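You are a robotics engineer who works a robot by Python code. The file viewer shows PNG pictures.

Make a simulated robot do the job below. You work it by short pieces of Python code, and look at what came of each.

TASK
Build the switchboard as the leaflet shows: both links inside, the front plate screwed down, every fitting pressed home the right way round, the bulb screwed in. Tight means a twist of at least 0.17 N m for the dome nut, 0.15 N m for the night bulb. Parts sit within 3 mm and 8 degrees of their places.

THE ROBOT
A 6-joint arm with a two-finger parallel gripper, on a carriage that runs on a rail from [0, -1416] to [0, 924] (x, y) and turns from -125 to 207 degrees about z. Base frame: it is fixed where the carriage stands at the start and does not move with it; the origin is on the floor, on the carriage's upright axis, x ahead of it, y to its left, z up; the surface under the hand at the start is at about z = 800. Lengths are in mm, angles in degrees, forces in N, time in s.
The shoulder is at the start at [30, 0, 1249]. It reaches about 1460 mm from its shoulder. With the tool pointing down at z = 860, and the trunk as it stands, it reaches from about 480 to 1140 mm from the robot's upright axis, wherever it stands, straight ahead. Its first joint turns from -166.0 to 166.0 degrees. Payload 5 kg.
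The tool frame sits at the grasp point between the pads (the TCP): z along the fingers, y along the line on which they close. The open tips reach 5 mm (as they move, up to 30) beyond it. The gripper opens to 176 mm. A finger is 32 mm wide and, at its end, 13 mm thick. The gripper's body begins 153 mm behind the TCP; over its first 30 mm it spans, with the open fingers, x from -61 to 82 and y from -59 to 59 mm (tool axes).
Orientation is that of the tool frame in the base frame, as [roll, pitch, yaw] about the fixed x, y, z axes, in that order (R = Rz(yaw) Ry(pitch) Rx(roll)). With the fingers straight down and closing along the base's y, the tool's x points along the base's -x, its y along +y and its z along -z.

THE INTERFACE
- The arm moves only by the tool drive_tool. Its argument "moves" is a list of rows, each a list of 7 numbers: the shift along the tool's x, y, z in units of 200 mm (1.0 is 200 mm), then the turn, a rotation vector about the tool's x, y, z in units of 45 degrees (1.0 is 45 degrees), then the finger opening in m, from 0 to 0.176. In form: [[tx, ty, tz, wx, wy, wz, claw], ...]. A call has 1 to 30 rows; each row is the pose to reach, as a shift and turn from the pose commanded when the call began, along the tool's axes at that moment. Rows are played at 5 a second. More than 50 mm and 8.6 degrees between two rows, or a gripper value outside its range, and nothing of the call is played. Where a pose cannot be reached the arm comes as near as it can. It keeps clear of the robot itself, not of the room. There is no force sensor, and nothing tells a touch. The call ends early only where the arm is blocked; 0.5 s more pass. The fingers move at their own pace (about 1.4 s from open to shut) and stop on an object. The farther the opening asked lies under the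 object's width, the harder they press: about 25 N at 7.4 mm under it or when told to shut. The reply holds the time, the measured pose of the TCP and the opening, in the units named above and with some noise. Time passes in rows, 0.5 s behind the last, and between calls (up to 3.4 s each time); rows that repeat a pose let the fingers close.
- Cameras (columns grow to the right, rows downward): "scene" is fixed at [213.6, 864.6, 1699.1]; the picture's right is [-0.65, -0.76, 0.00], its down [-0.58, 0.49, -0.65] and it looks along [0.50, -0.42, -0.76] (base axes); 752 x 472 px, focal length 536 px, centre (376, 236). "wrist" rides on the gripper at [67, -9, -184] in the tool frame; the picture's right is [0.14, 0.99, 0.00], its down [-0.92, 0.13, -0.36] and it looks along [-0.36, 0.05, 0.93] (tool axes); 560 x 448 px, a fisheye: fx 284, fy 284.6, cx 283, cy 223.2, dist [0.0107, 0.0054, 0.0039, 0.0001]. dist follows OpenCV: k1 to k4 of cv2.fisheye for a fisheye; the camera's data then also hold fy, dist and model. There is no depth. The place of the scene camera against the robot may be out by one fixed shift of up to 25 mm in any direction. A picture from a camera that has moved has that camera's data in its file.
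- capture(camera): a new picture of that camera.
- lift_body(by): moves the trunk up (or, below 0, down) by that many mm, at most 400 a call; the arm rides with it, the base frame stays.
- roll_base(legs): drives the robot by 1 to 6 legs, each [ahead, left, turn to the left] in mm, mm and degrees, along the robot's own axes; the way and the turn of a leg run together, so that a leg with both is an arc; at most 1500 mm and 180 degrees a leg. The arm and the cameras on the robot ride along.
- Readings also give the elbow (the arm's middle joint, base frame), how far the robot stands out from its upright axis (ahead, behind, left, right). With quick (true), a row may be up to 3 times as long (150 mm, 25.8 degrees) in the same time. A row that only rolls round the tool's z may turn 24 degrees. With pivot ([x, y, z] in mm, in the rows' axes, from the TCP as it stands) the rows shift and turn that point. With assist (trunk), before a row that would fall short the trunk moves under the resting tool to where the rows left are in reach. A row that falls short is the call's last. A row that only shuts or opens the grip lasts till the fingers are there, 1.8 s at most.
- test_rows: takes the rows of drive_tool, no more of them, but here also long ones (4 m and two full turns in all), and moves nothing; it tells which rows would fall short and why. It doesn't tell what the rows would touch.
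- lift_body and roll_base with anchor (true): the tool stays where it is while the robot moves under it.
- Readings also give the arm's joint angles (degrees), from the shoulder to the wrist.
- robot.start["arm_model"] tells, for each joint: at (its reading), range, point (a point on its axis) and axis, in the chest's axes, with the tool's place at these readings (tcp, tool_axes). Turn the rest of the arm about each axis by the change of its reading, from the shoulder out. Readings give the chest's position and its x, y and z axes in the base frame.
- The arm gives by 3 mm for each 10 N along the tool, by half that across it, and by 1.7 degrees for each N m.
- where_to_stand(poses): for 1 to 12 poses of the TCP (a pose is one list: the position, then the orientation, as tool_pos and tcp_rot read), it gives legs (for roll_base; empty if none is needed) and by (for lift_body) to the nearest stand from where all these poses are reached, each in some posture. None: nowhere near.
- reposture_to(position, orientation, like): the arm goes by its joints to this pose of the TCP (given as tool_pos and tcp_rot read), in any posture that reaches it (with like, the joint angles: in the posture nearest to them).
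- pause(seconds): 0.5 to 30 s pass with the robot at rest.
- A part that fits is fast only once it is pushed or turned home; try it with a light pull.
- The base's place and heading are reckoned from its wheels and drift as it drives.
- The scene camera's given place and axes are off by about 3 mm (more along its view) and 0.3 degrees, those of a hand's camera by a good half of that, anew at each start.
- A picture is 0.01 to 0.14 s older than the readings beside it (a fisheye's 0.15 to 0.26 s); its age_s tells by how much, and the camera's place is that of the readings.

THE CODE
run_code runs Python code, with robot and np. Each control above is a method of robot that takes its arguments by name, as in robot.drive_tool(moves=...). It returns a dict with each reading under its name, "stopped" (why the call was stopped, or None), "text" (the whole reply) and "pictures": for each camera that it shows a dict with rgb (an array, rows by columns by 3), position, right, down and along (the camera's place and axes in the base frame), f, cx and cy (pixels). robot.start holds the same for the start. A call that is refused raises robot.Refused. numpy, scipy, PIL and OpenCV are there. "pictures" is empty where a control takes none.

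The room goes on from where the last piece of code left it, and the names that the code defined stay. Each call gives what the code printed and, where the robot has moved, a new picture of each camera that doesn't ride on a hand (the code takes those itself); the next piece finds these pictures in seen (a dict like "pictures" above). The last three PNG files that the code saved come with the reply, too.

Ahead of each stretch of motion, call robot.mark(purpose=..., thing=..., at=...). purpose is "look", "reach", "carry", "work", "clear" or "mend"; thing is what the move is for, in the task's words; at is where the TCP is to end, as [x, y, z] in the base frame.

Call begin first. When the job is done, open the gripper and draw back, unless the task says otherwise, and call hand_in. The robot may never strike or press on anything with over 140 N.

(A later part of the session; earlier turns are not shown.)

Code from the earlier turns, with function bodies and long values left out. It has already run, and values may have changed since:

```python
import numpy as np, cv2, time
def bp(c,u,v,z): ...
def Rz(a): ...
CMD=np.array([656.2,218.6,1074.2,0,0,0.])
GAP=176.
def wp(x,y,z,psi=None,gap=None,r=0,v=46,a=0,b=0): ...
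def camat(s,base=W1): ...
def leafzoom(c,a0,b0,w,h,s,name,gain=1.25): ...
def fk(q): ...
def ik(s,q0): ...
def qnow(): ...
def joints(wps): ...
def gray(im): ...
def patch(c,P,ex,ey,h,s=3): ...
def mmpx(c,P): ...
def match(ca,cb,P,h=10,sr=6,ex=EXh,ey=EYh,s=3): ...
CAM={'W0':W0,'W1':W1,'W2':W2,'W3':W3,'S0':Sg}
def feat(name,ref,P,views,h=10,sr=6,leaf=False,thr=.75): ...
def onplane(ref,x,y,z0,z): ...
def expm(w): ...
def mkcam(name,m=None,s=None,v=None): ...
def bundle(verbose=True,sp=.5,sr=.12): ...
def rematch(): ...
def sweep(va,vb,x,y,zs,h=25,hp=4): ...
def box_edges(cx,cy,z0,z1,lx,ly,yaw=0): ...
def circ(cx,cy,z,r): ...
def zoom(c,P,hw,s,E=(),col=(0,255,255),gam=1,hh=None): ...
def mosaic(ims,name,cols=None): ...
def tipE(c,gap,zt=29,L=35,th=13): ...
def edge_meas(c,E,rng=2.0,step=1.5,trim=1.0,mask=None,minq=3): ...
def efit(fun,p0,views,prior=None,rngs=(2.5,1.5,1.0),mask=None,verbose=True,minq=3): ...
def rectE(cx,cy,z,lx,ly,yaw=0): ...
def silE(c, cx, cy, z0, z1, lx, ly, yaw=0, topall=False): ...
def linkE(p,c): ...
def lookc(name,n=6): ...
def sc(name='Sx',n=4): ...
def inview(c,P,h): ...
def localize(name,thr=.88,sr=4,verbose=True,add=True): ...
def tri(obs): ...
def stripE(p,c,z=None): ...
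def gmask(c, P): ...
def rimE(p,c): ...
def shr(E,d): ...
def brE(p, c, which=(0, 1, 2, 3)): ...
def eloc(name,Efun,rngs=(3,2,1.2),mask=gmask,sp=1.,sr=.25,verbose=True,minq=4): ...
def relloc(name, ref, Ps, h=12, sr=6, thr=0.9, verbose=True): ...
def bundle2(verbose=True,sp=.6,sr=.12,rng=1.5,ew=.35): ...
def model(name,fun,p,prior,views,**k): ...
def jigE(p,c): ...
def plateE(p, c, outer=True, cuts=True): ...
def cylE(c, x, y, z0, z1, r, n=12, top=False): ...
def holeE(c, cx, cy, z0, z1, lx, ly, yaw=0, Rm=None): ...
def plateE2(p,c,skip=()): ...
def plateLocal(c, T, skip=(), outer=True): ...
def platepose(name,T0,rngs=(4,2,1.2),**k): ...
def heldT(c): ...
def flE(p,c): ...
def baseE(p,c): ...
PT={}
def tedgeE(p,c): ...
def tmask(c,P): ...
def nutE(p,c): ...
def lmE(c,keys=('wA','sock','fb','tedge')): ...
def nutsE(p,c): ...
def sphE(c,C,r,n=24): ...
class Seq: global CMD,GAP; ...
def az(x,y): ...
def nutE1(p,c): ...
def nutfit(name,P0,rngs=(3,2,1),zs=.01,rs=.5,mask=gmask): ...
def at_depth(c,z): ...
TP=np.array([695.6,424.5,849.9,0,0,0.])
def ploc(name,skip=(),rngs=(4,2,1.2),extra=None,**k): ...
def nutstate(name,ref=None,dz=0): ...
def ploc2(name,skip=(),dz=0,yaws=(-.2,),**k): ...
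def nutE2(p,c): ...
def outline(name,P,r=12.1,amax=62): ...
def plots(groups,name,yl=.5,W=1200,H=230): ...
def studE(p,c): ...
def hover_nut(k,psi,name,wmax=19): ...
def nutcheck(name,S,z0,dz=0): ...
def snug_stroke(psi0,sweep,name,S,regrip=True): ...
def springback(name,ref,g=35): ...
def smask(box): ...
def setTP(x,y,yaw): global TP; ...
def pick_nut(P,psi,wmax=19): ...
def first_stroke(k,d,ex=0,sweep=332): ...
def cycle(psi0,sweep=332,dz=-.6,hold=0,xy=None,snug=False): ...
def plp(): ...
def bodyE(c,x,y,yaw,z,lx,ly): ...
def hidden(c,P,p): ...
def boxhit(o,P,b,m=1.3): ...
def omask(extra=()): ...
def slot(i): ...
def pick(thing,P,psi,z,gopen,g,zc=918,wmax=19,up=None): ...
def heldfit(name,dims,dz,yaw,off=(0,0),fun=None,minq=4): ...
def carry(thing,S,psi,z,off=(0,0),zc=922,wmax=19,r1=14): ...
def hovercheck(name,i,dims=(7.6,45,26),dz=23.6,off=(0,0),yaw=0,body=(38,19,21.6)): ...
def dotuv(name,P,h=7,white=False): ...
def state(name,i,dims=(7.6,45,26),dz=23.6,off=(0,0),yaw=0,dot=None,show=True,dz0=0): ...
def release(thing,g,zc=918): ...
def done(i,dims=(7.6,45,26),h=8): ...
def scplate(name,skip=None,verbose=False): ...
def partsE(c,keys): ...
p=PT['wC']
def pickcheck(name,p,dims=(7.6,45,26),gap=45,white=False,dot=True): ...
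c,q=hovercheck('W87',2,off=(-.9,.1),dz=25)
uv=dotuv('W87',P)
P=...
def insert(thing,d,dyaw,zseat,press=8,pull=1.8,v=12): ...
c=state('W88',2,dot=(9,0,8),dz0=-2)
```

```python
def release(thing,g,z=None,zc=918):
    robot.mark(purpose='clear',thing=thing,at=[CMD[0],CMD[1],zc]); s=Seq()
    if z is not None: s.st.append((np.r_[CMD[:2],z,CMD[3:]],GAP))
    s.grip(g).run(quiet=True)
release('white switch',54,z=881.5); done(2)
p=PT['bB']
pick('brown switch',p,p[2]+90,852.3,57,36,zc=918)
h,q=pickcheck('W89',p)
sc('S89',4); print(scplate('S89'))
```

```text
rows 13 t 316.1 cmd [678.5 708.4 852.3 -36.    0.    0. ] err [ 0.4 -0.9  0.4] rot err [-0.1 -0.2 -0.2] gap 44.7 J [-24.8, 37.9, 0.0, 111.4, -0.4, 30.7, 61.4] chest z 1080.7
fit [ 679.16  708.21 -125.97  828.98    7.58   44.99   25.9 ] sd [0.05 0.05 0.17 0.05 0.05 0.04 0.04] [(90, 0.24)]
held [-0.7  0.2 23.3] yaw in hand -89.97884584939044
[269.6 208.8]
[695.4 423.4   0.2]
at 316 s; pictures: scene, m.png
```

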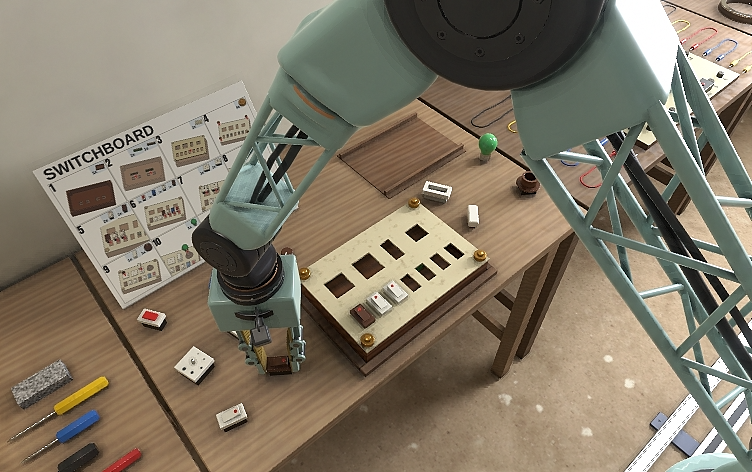

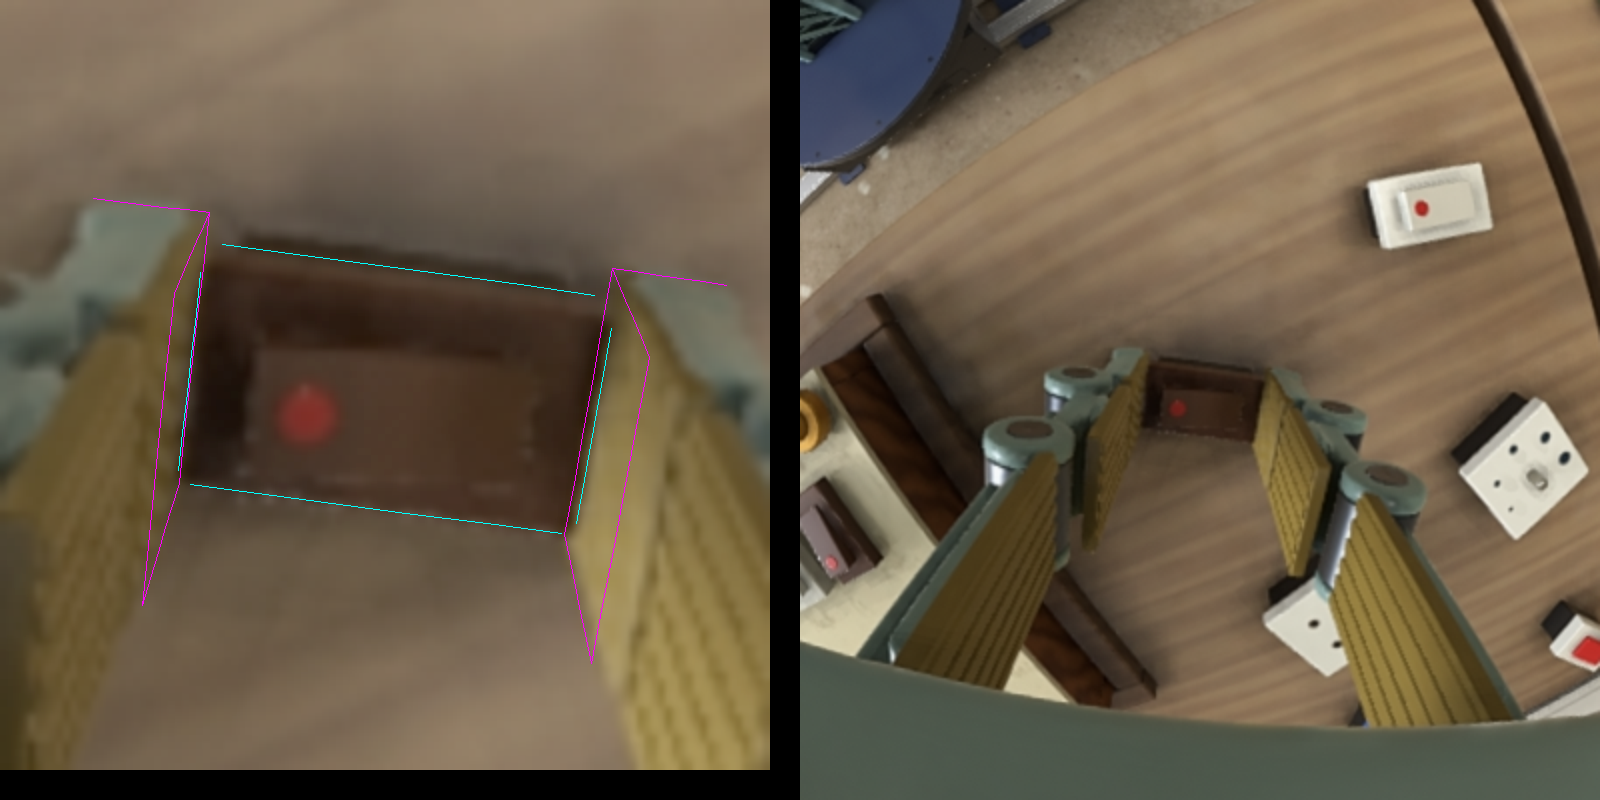

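```python
def scloc(name):
    # scene camera moved so that the plate stands at TP
    CAM[name]=mkcam(name); p=scplate(name); c=CAM[name]; R=Rz(TP[5]-p[2])
    c['position']=TP[:3]+R@(c['position']-np.r_[p[:2],849.9])
    for k in('right','down','along'): c[k]=R@c[k]
    return c
sc('S89',12); scloc('S89')
for i in range(3):
    P=np.r_[slot(i),865.5]+[9,0,0]; print(i,tri({'W88':dotuv('W88',P,h=5),'S89':dotuv('S89',P,h=3)})-P, bp(CAM['S89'],*dotuv('S89',P,h=3),P[2])-P)
carry('brown switch',slot(3),90.2,908,off=(-.8,.3),zc=938)
c,q=hovercheck('W90',3,off=(-.7,.2),dz=23.3)
P=np.r_[q[:2],q[3]+8]+[9,0,0]; uv=dotuv('W90',P); print('dot',uv,bp(c,*uv,P[2])-P)
```

```text
0 [0.  0.1 0.4] [ 0.2 -0.1 -0. ]
1 [0.4 0.2 0.9] [ 1.  -0.1  0. ]
2 [-0.2  0.1  0.9] [ 0.3 -0.3  0. ]
rows 14 t 319.5 cmd [645.3 422.7 908.   90.2   0.    0. ] err [-0.7 -1.  -1. ] rot err [-0.1  0.2 -0.3] gap 44.7 J [-1.2, 28.5, 0.0, 122.6, -0.4, 29.2, -88.4] chest z 1080.7
W90 630 edge pts, med 0.15 corr [ 0.06 -0.26 -0.49 -0.09  0.2  -0.29]
fit [645.9  423.51  -0.31 884.2    7.61  44.94  26.03] sd [0.05 0.05 0.18 0.05 0.05 0.05 0.05] [(80, 0.24)]
held [-1.1 -0.6 23.3] to go [-0.9  0. ] dyaw 0.5050709962575157 top above plate 34.30458982983566
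dot [269.6 208.7] [-0.9 -0.2  0. ]
at 319 s; pictures: scene, m.png
```

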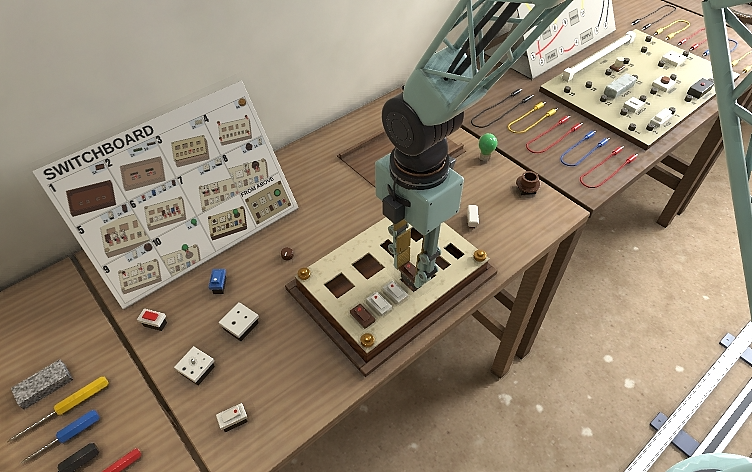

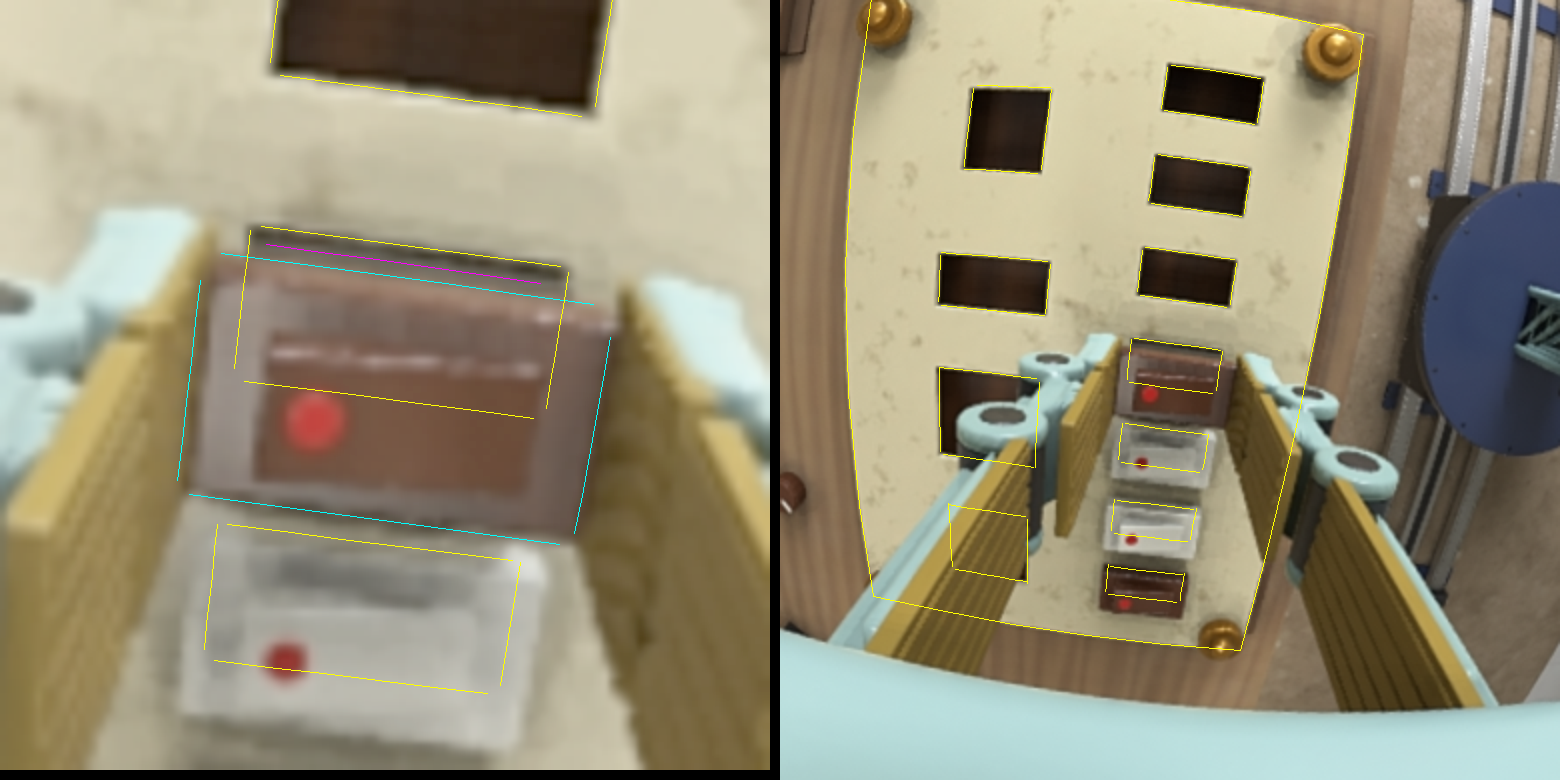

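```python
def presspull(thing,i,d,dyaw,zseat,names,bias,press=8,pull=1.8,**k):
    insert(thing,d,dyaw,zseat,press=press,pull=None)
    c=state(names[0],i,dz0=press,show=False,**k); z1=c['toolp'][2]
    if abs(z1-bias-zseat)>2.5: print('NOT AT SEAT'); state(names[0],i,dz0=press,**k); return None
    Seq().go(wp(CMD[0],CMD[1],z1-bias+pull,v=7)).hold(2).run(quiet=True)
    c=state(names[1],i,dz0=-pull,**k); print('rose under pull by %.2f of %.1f'%(c['toolp'][2]-z1,pull)); return c['toolp'][2]-z1
presspull('brown switch',3,(0,.2),.2,881.4,('W91','W92'),-.4,dot=(9,0,8.8))
```

```text
rows 8 t 321.1 cmd [645.3 422.9 873.4  90.4   0.    0. ] err [-1.1 -0.7  7.2] rot err [ 0.1 -0.2 -0.1] gap 44.7 J [-1.1, 30.6, 0.0, 123.5, 0.2, 25.8, -89.6] chest z 1081.2
W91 553 edge pts, med 0.13 corr [-0.07 -0.08  6.68  0.28 -0.06  0.03]
tool [645.2 422.8 880.1] cmd z 873.4 give 6.678049355423013
dot uv [269.6 208.7] at seat height -> [-0.1 -0.1  0. ]
W92 559 edge pts, med 0.14 corr [-0.09 -0.02 -2.15  0.2  -0.07  0.03]
tool [645.2 422.9 880.1] cmd z 882.2780493554229 give -2.1500475494497095
dot uv [269.5 208.7] at seat height -> [-0.1 -0.   0. ]
rose under pull by 0.05 of 1.8
at 322 s; pictures: scene, m.png
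```

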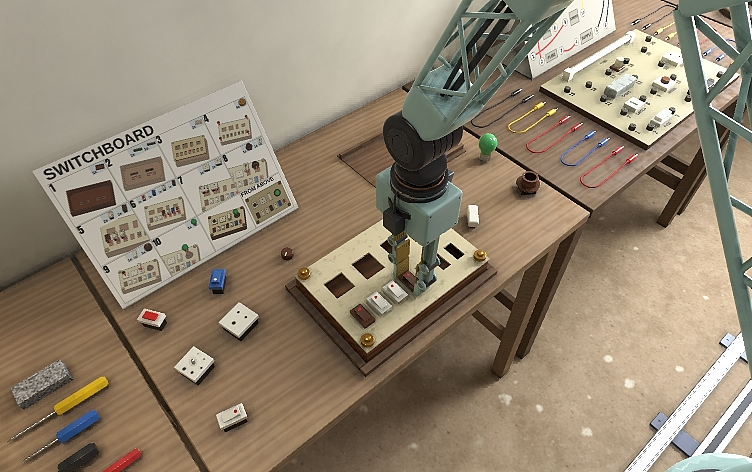

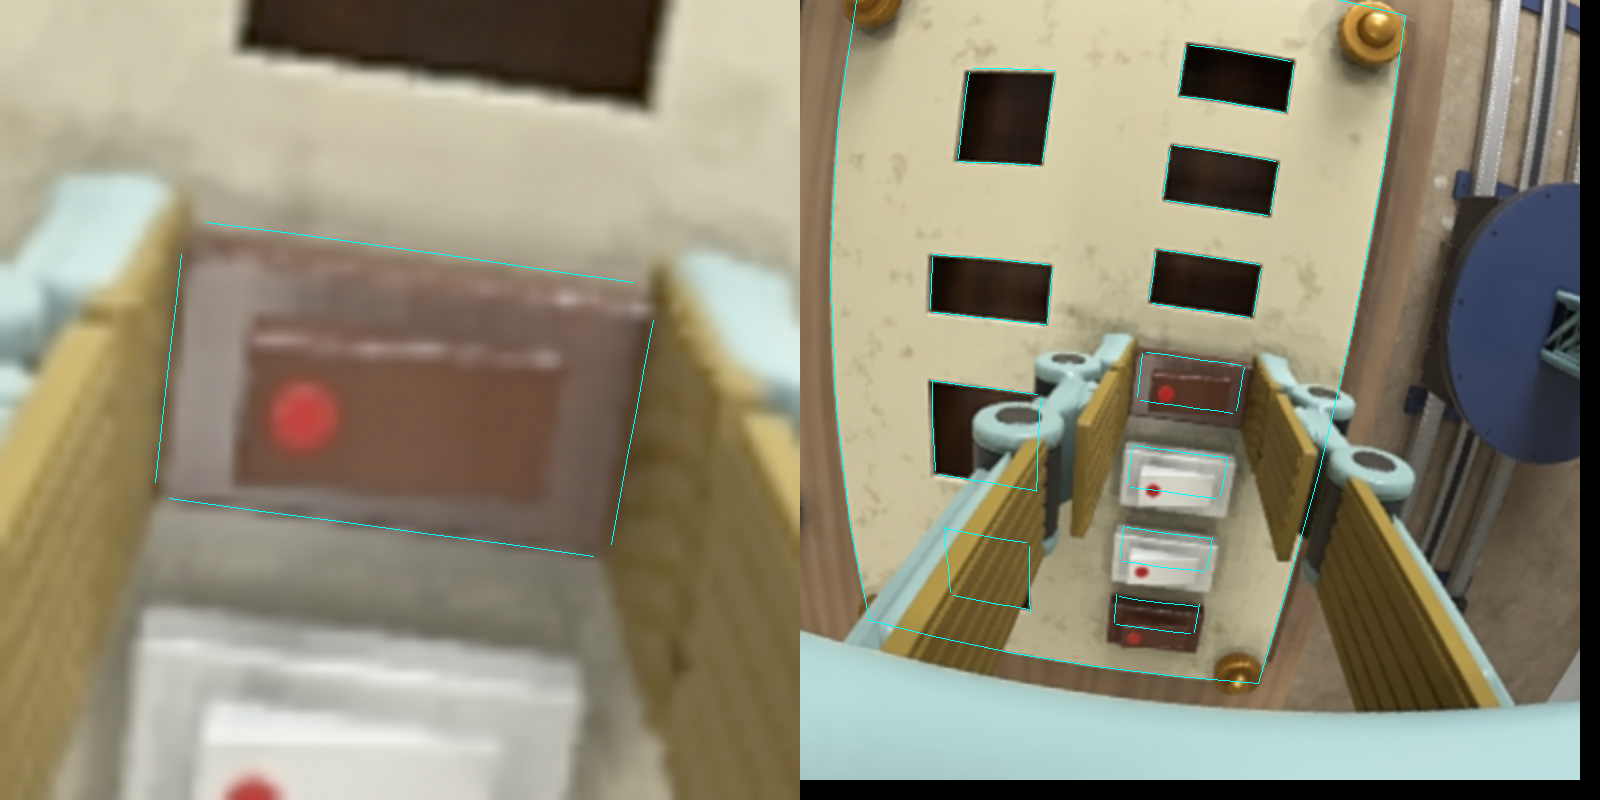

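```python
CAM['S89']=mkcam('S89')
for v in (['W89'],['S89'],['W89','S89']): q=efit(flE,PT['wB'],v,prior=[5,5,5,.05,.05,.05,.05],mask=gmask,minq=4)
PT['wB']=q; p=q
release('brown switch',54); done(3)
pick('white switch',p,p[2]+90,852.8,57,36,zc=918)
h,q=pickcheck('W93',p)
sc('S93',4); print(scplate('S93'))
```

```text
fit [ 649.94  822.42 -102.83  829.35    7.55   45.08   26.05] sd [0.03 0.05 0.12 0.05 0.05 0.04 0.04] [(99, 0.13)]
fit [ 650.05  821.94 -103.25  829.32    7.54   45.     26.01] sd [0.1  0.11 0.39 0.05 0.05 0.05 0.05] [(46, 0.07)]
fit [ 649.93  822.32 -102.86  829.38    7.54   45.07   26.05] sd [0.03 0.05 0.12 0.05 0.05 0.04 0.04] [(99, 0.11), (46, 0.17)]
rows 15 t 326.7 cmd [649.9 822.3 852.8 -12.9   0.    0. ] err [ 0.9 -0.4 -0.4] rot err [ 0.1 -0.1  0.1] gap 45.4 J [-33.6, 39.5, 0.0, 107.2, 0.1, 33.3, 46.1] chest z 1079.8
fit [ 649.78  822.46 -102.48  829.5     7.6    44.98   26.01] sd [0.05 0.05 0.17 0.05 0.05 0.04 0.04] [(95, 0.23)]
held [ 0.2  0.1 23.3] yaw in hand -89.61817758665264
[269.7 207.3]
[695.4 423.4   0.1]
at 327 s; pictures: scene, m.png
```

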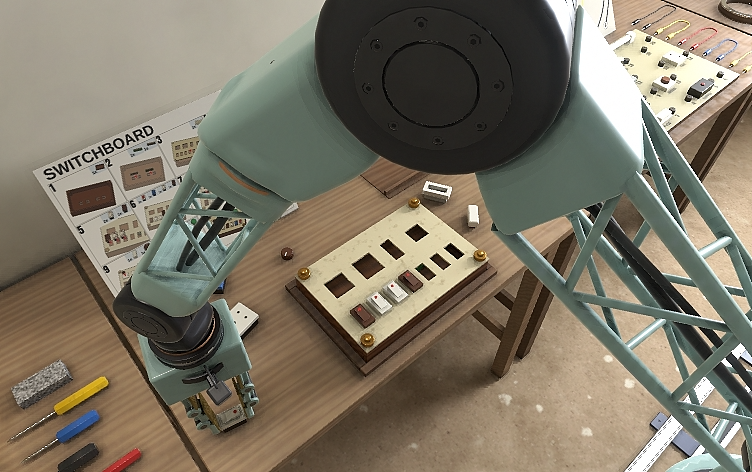

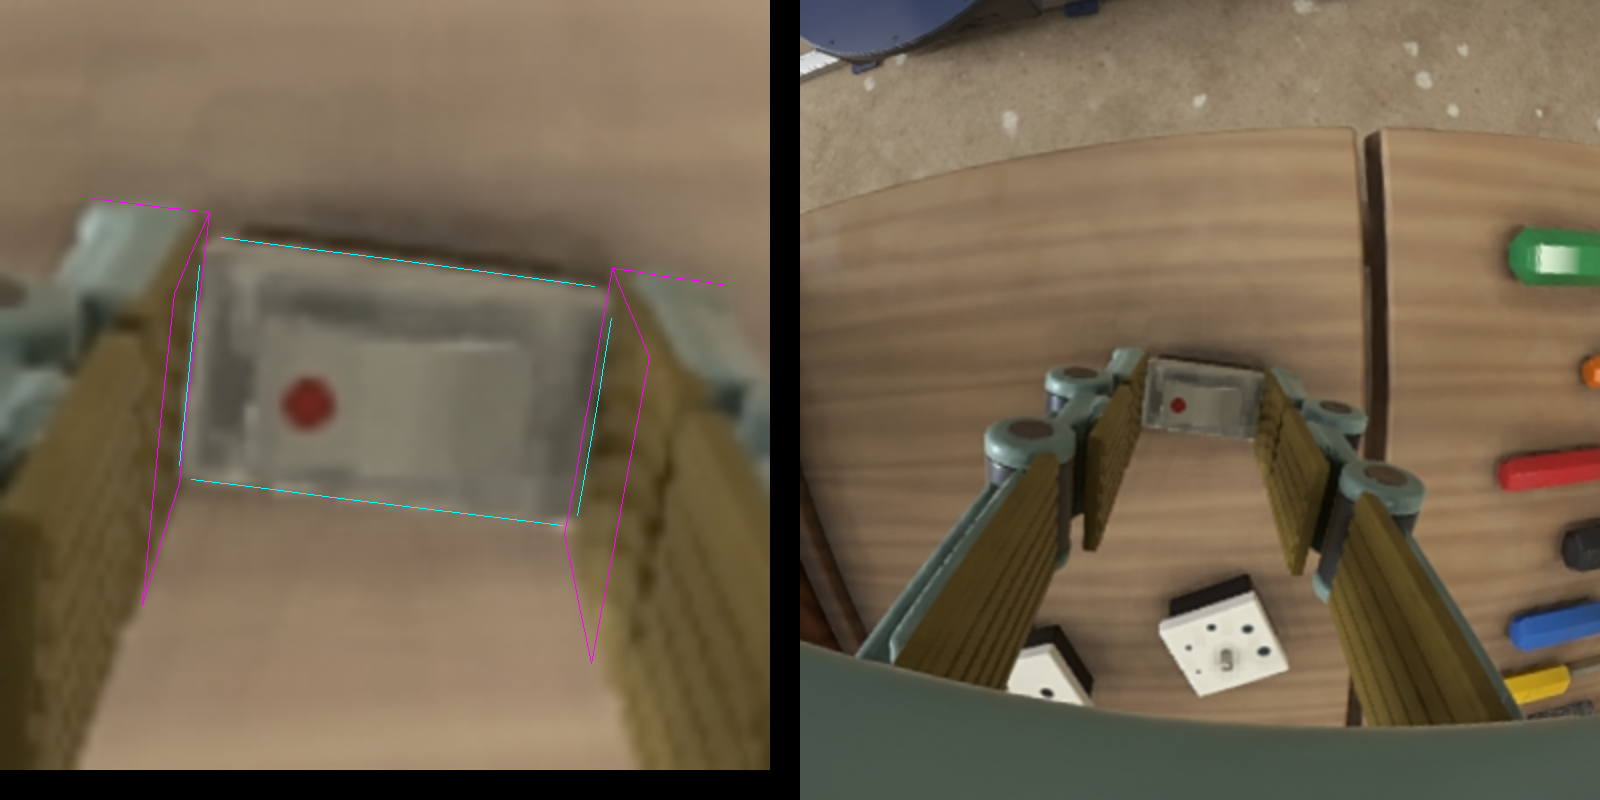

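```python
carry('white switch',slot(4),90.2,908,off=(.2,.2),zc=938)
c,q=hovercheck('W94',4,off=(.2,.1),dz=23.8)
P=np.r_[slot(4),q[3]+8.8]+[9,0,0]; uv=dotuv('W94',P); print('dot',uv,'to go',P-bp(c,*uv,P[2]))
```

```text
rows 17 t 330.3 cmd [645.3 383.7 908.   90.2   0.    0. ] err [-0.5 -0.7  0.2] rot err [-0.3 -0.   0. ] gap 45.4 J [2.3, 28.4, 0.0, 122.7, -0.6, 28.9, -92.1] chest z 1079.8
W94 472 edge pts, med 0.14 corr [-0.15 -0.52  1.23 -0.16 -0.03  0.  ]
fit [644.87 383.     0.41 885.41   7.6   44.91  25.98] sd [0.06 0.04 0.16 0.05 0.05 0.05 0.04] [(100, 0.22)]
held [ 0.1  0.3 23.8] to go [0.3 0.5] dyaw -0.20929347433431117 top above plate 35.51405585870987
dot [269.6 207.1] to go [0.2 0.7 0. ]
at 330 s; pictures: scene, m.png
```

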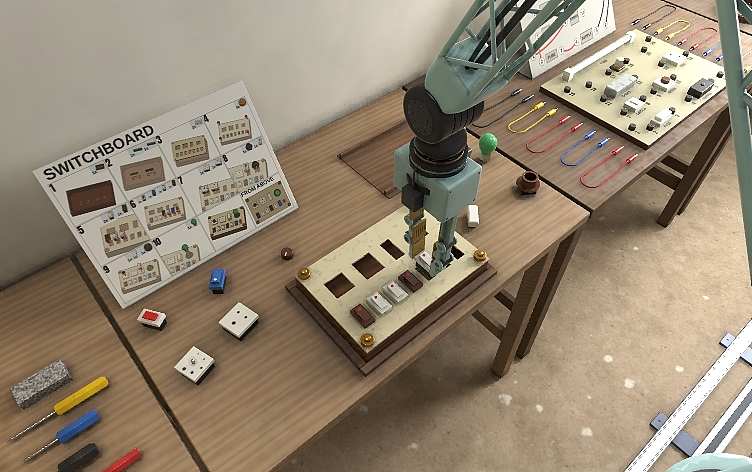

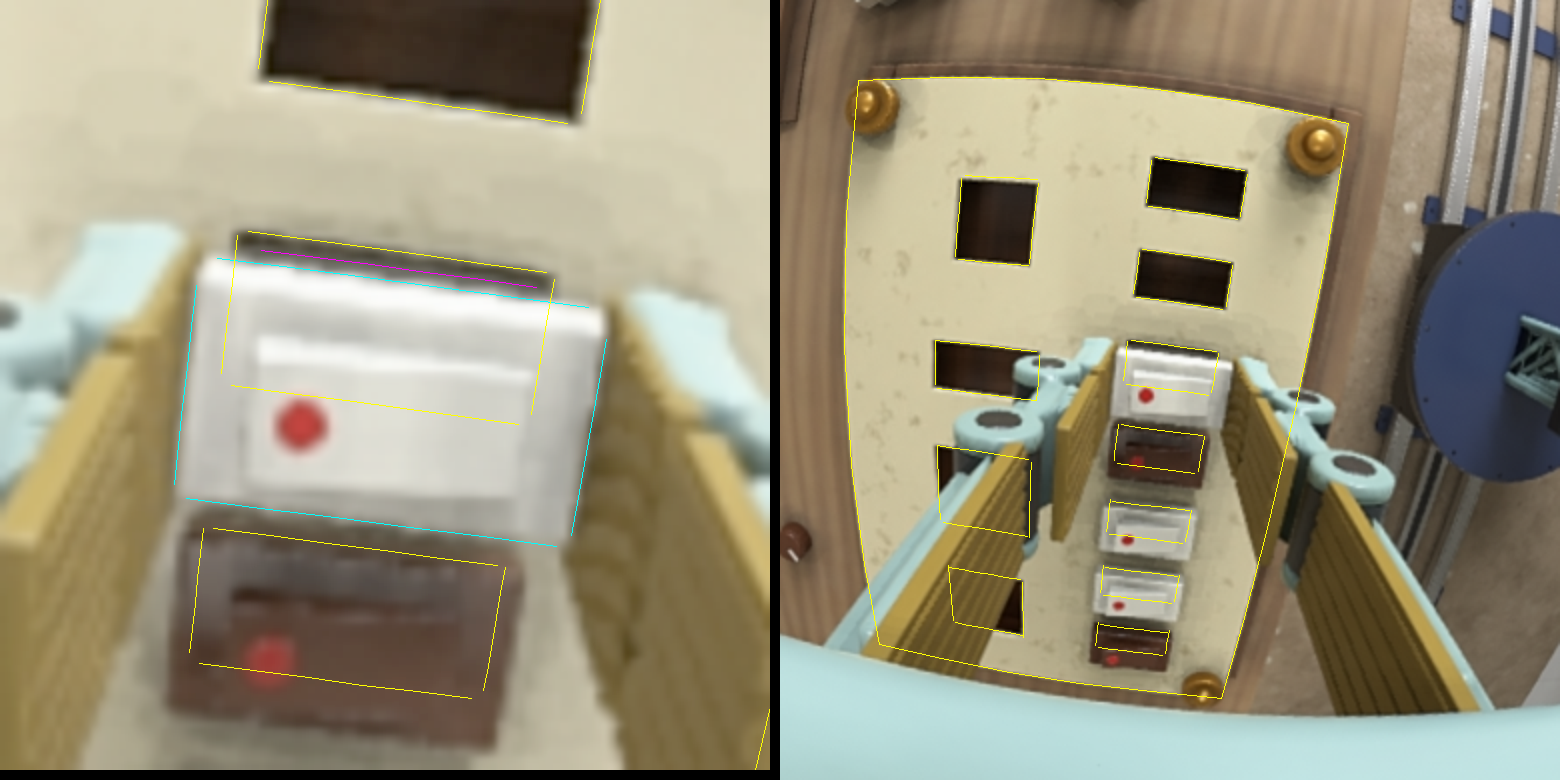

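```python
presspull('white switch',4,(.2,.5),-.1,881.4,('W95','W96'),0,dot=(9,0,8.8))
```

```text
rows 8 t 332.0 cmd [645.5 384.2 873.4  90.1   0.    0. ] err [-1.2 -1.2  7.2] rot err [-0.2 -0.   0.1] gap 45.4 J [2.4, 30.6, 0.0, 123.4, -0.4, 26.0, -92.3] chest z 1081.1
W95 467 edge pts, med 0.12 corr [ 0.08 -0.19  7.28 -0.15 -0.08  0.13]
tool [645.6 384.  880.7] cmd z 873.4 give 7.279939182536623
dot uv [269.7 207.1] at seat height -> [ 0.3 -0.   0. ]
W96 476 edge pts, med 0.12 corr [ 0.06 -0.18 -1.73 -0.17 -0.08  0.12]
tool [645.6 384.  880.7] cmd z 882.4799391825366 give -1.731754501619207
dot uv [269.6 207.1] at seat height -> [ 0.3 -0.   0. ]
rose under pull by 0.07 of 1.8
at 333 s; pictures: scene, m.png
```

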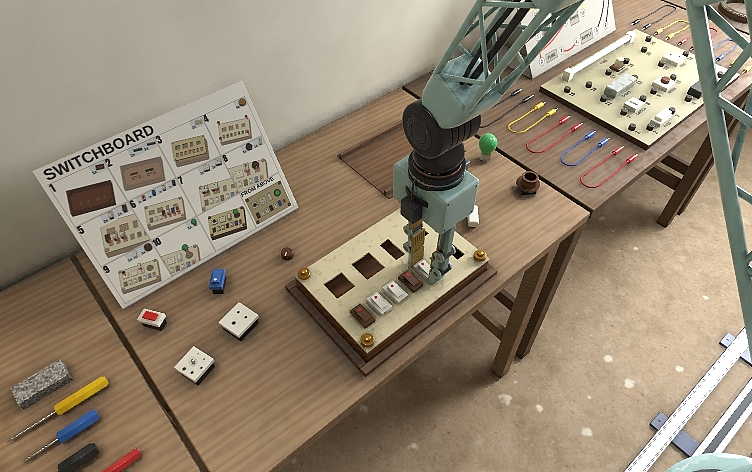

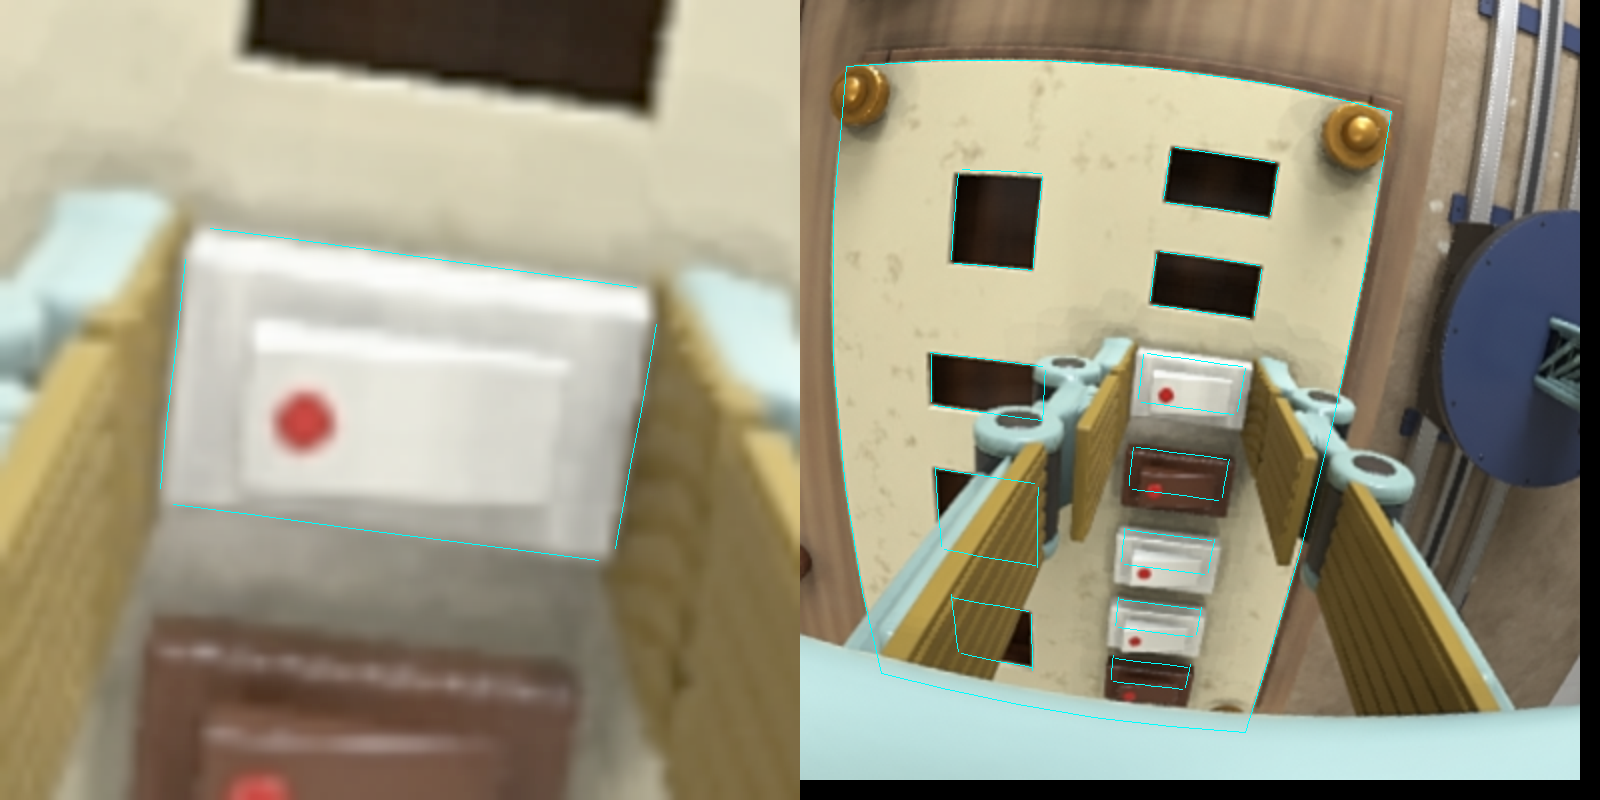

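```python
p=PT['ind']
def lensE(q,c):
    X=p[:2]+(Rz(p[2])@[q[0],q[1],0])[:2]; return shr(silE(c,X[0],X[1],829.2,q[2],q[3],q[4],p[2]),1)
q=efit(lensE,[0,0,832.5,24,15],['S77','W2','W81'],prior=[3,3,2,3,3],mask=gmask,minq=8)
mosaic([zoom(n,[*p[:2],830],(20 if n[0]=='S' else 30),(12 if n[0]=='S' else 8),lensE(q,CAM[n])+flE(p,CAM[n])) for n in ['S77','W2','W81']],'m2.png')
leafzoom(CAM['W70'],315,215,105,90,10,'m3.png')
release('white switch',54); done(4)
pick('indicator',p,p[2],852.8,39,17,zc=918)
h,q=pickcheck('W97',p,gap=26,dot=False)
sc('S97',4); print(scplate('S97'))
```

```text
fit [  0.44  -0.2  833.65  25.07  15.05] sd [0.12 0.05 0.24 0.24 0.12] [(18, 0.15), (23, 0.13), (39, 0.05)]
rows 18 t 337.8 cmd [916.1 839.9 852.8  34.    0.    0. ] err [ 0.5 -2.   1.1] rot err [-0.2 -0.  -0.3] gap 26.0 J [-25.9, 56.3, 0.0, 66.6, -0.3, 57.1, -7.9] chest z 1080.9
fit [915.73 839.5   33.97 829.48   7.6   44.99  25.89] sd [0.05 0.04 0.15 0.05 0.05 0.04 0.04] [(98, 0.24)]
held [ 0.5 -0.2 23.3] yaw in hand -0.05925350340900337
[695.5 423.4   0.2]
at 338 s; pictures: scene, m2.png, m3.png, m.png
```

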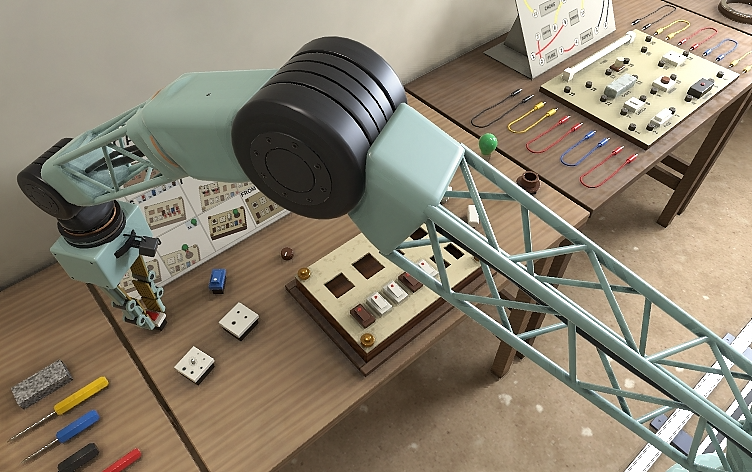

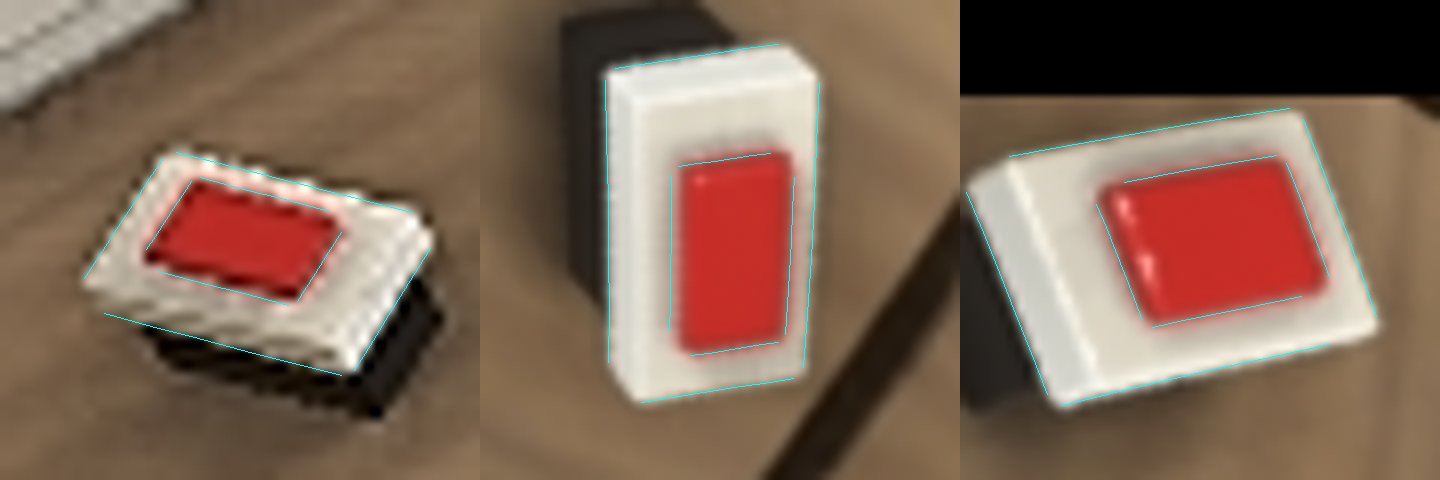

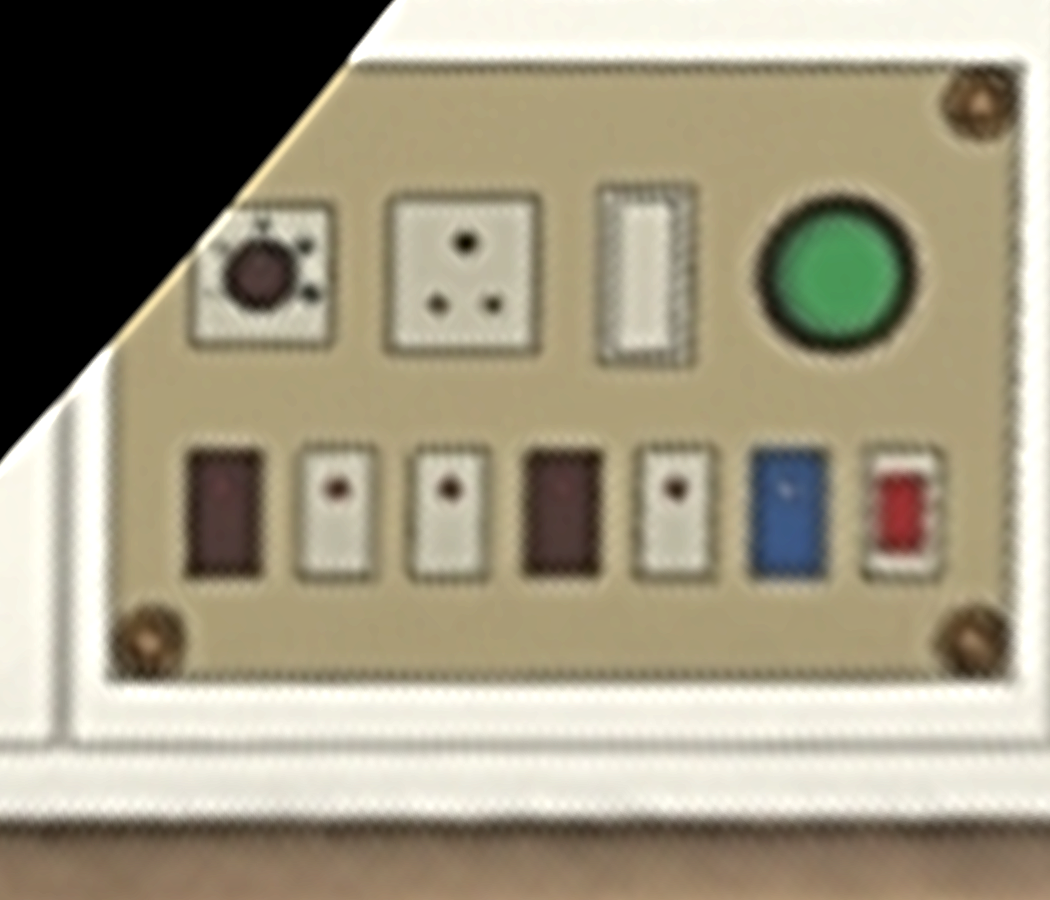

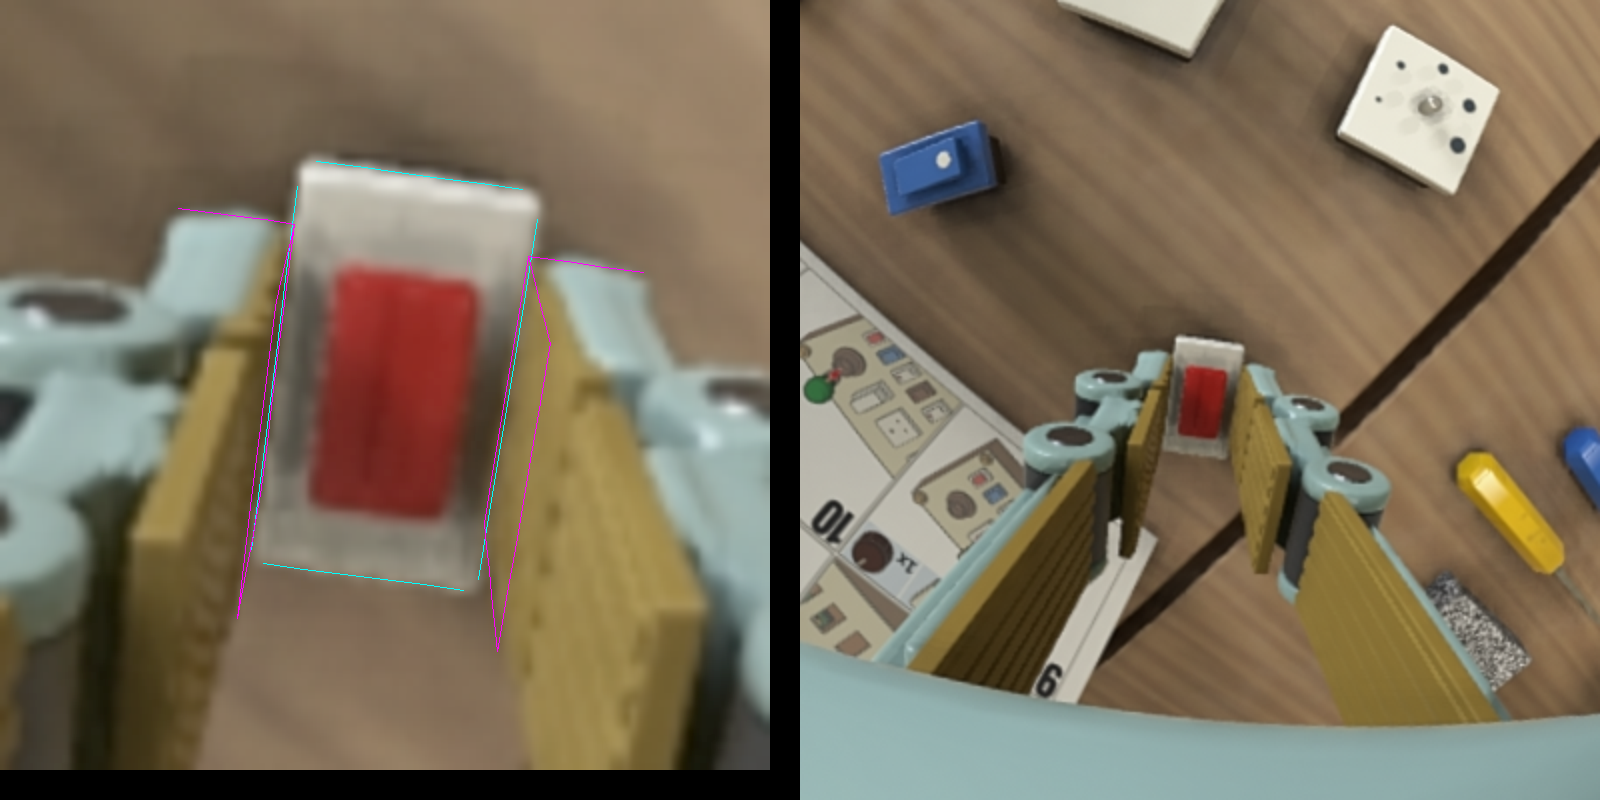

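```python
carry('indicator',slot(6),.3,908,off=(.5,0),zc=938)
c,q=hovercheck('W98',6,off=(.5,0),dz=23.8)
p=q; ql=efit(lambda u,c:shr(silE(c,u[0],u[1],p[3],p[3]+4.4,25,15,u[2]),1),q[:3],['W98'],minq=8); print('lens to go',slot(6)-ql[:2])
for i in range(5):
    P=np.r_[slot(i),865.5]+[9,0,0]
    if inview(c,P,5): print(i,tri({n:dotuv(n,P,h=4) for n in ['W96' if i>1 else 'W85','W98']})-P)
```

```text
rows 21 t 342.2 cmd [645.9 303.5 908.    0.3   0.    0. ] err [-1.  -1.6 -0.9] rot err [0.2 0.  0.1] gap 26.0 J [9.9, 29.0, 0.0, 121.3, 0.3, 29.8, -10.7] chest z 1080.9
W98 340 edge pts, med 0.10 corr [ 0.81 -0.29  0.72  0.27 -0.07  0.02]
fit [646.17 303.61   0.17 884.92   7.6   44.99  26.01] sd [0.05 0.05 0.2  0.05 0.05 0.04 0.05] [(72, 0.24)]
held [ 0.6  0.3 23.8] to go [-0.7 -0.1] dyaw 0.03236898954604989 top above plate 35.01805745262857
fit [645.78 303.34  -0.32] sd [0.08 0.07 0.48] [(34, 0.25)]
lens to go [-0.4  0.2]
0 [ 0.2 -0.3  0.8]
1 [ 0.5 -0.1  1.4]
2 [-0.  -0.   1.1]
3 [-0.  -0.2  1. ]
4 [ 0.2 -0.1  1.3]
at 342 s; pictures: scene, m.png
```

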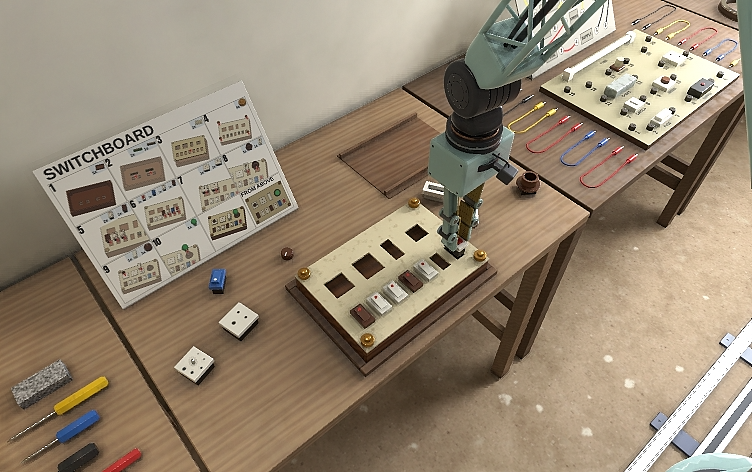

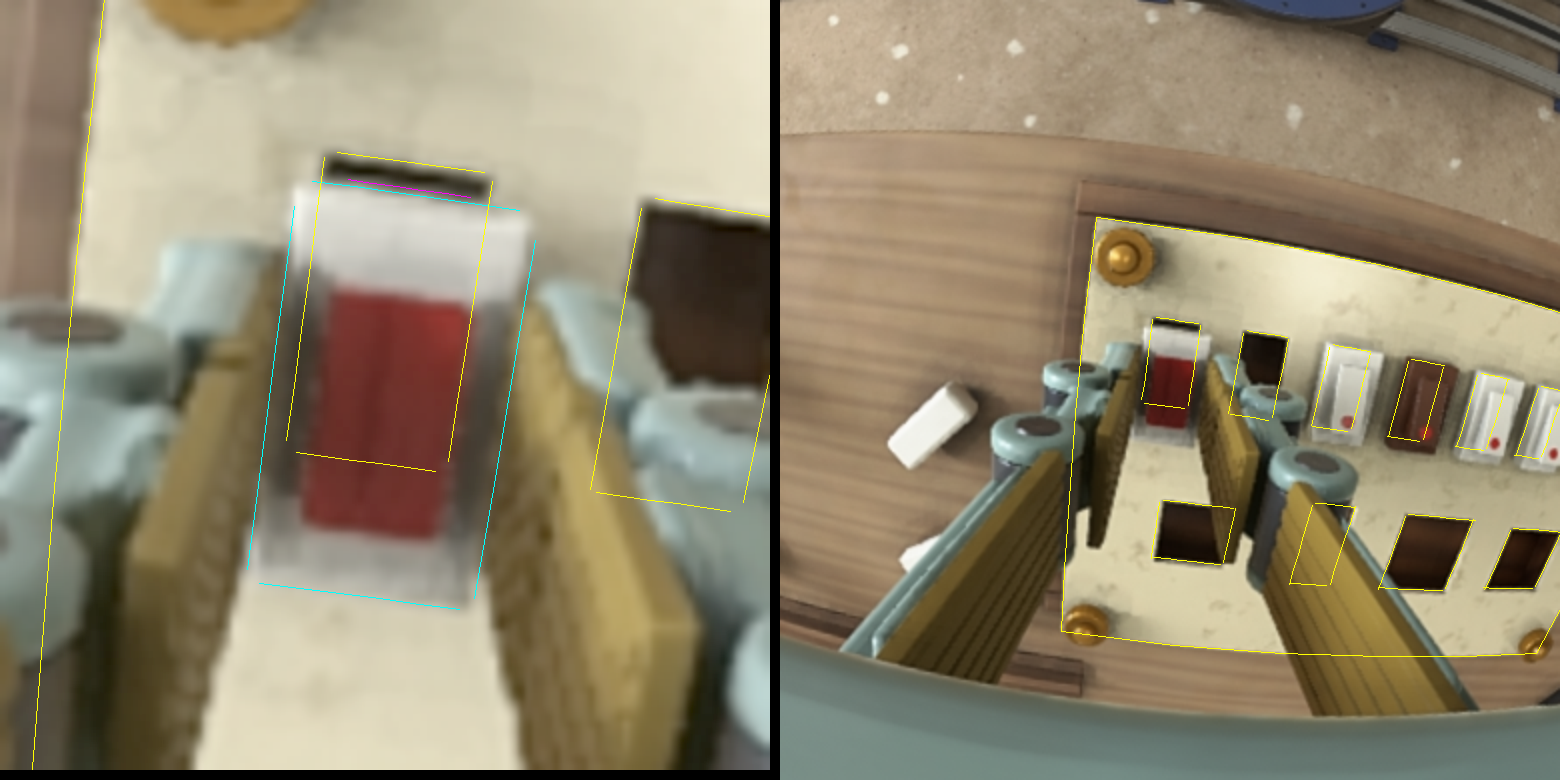

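```python
presspull('indicator',6,(-.6,.1),0,881.4,('W99','W100'),0,pull=1.6)
```

```text
rows 8 t 343.9 cmd [645.3 303.6 873.4   0.3   0.    0. ] err [-0.2 -1.1  8.6] rot err [ 0.3 -0.1  0.1] gap 26.0 J [10.0, 31.1, 0.0, 122.1, 0.6, 26.9, -10.9] chest z 1080.8
W99 350 edge pts, med 0.09 corr [ 1.01 -0.44  8.14  0.32 -0.16  0.  ]
tool [646.3 303.2 881.5] cmd z 873.4 give 8.140591527145261
W100 350 edge pts, med 0.10 corr [ 1.03 -0.34 -1.5   0.26 -0.13  0.01]
tool [646.3 303.3 881.6] cmd z 883.1405915271453 give -1.4955570329683496
rose under pull by 0.10 of 1.6
at 345 s; pictures: scene, m.png
```

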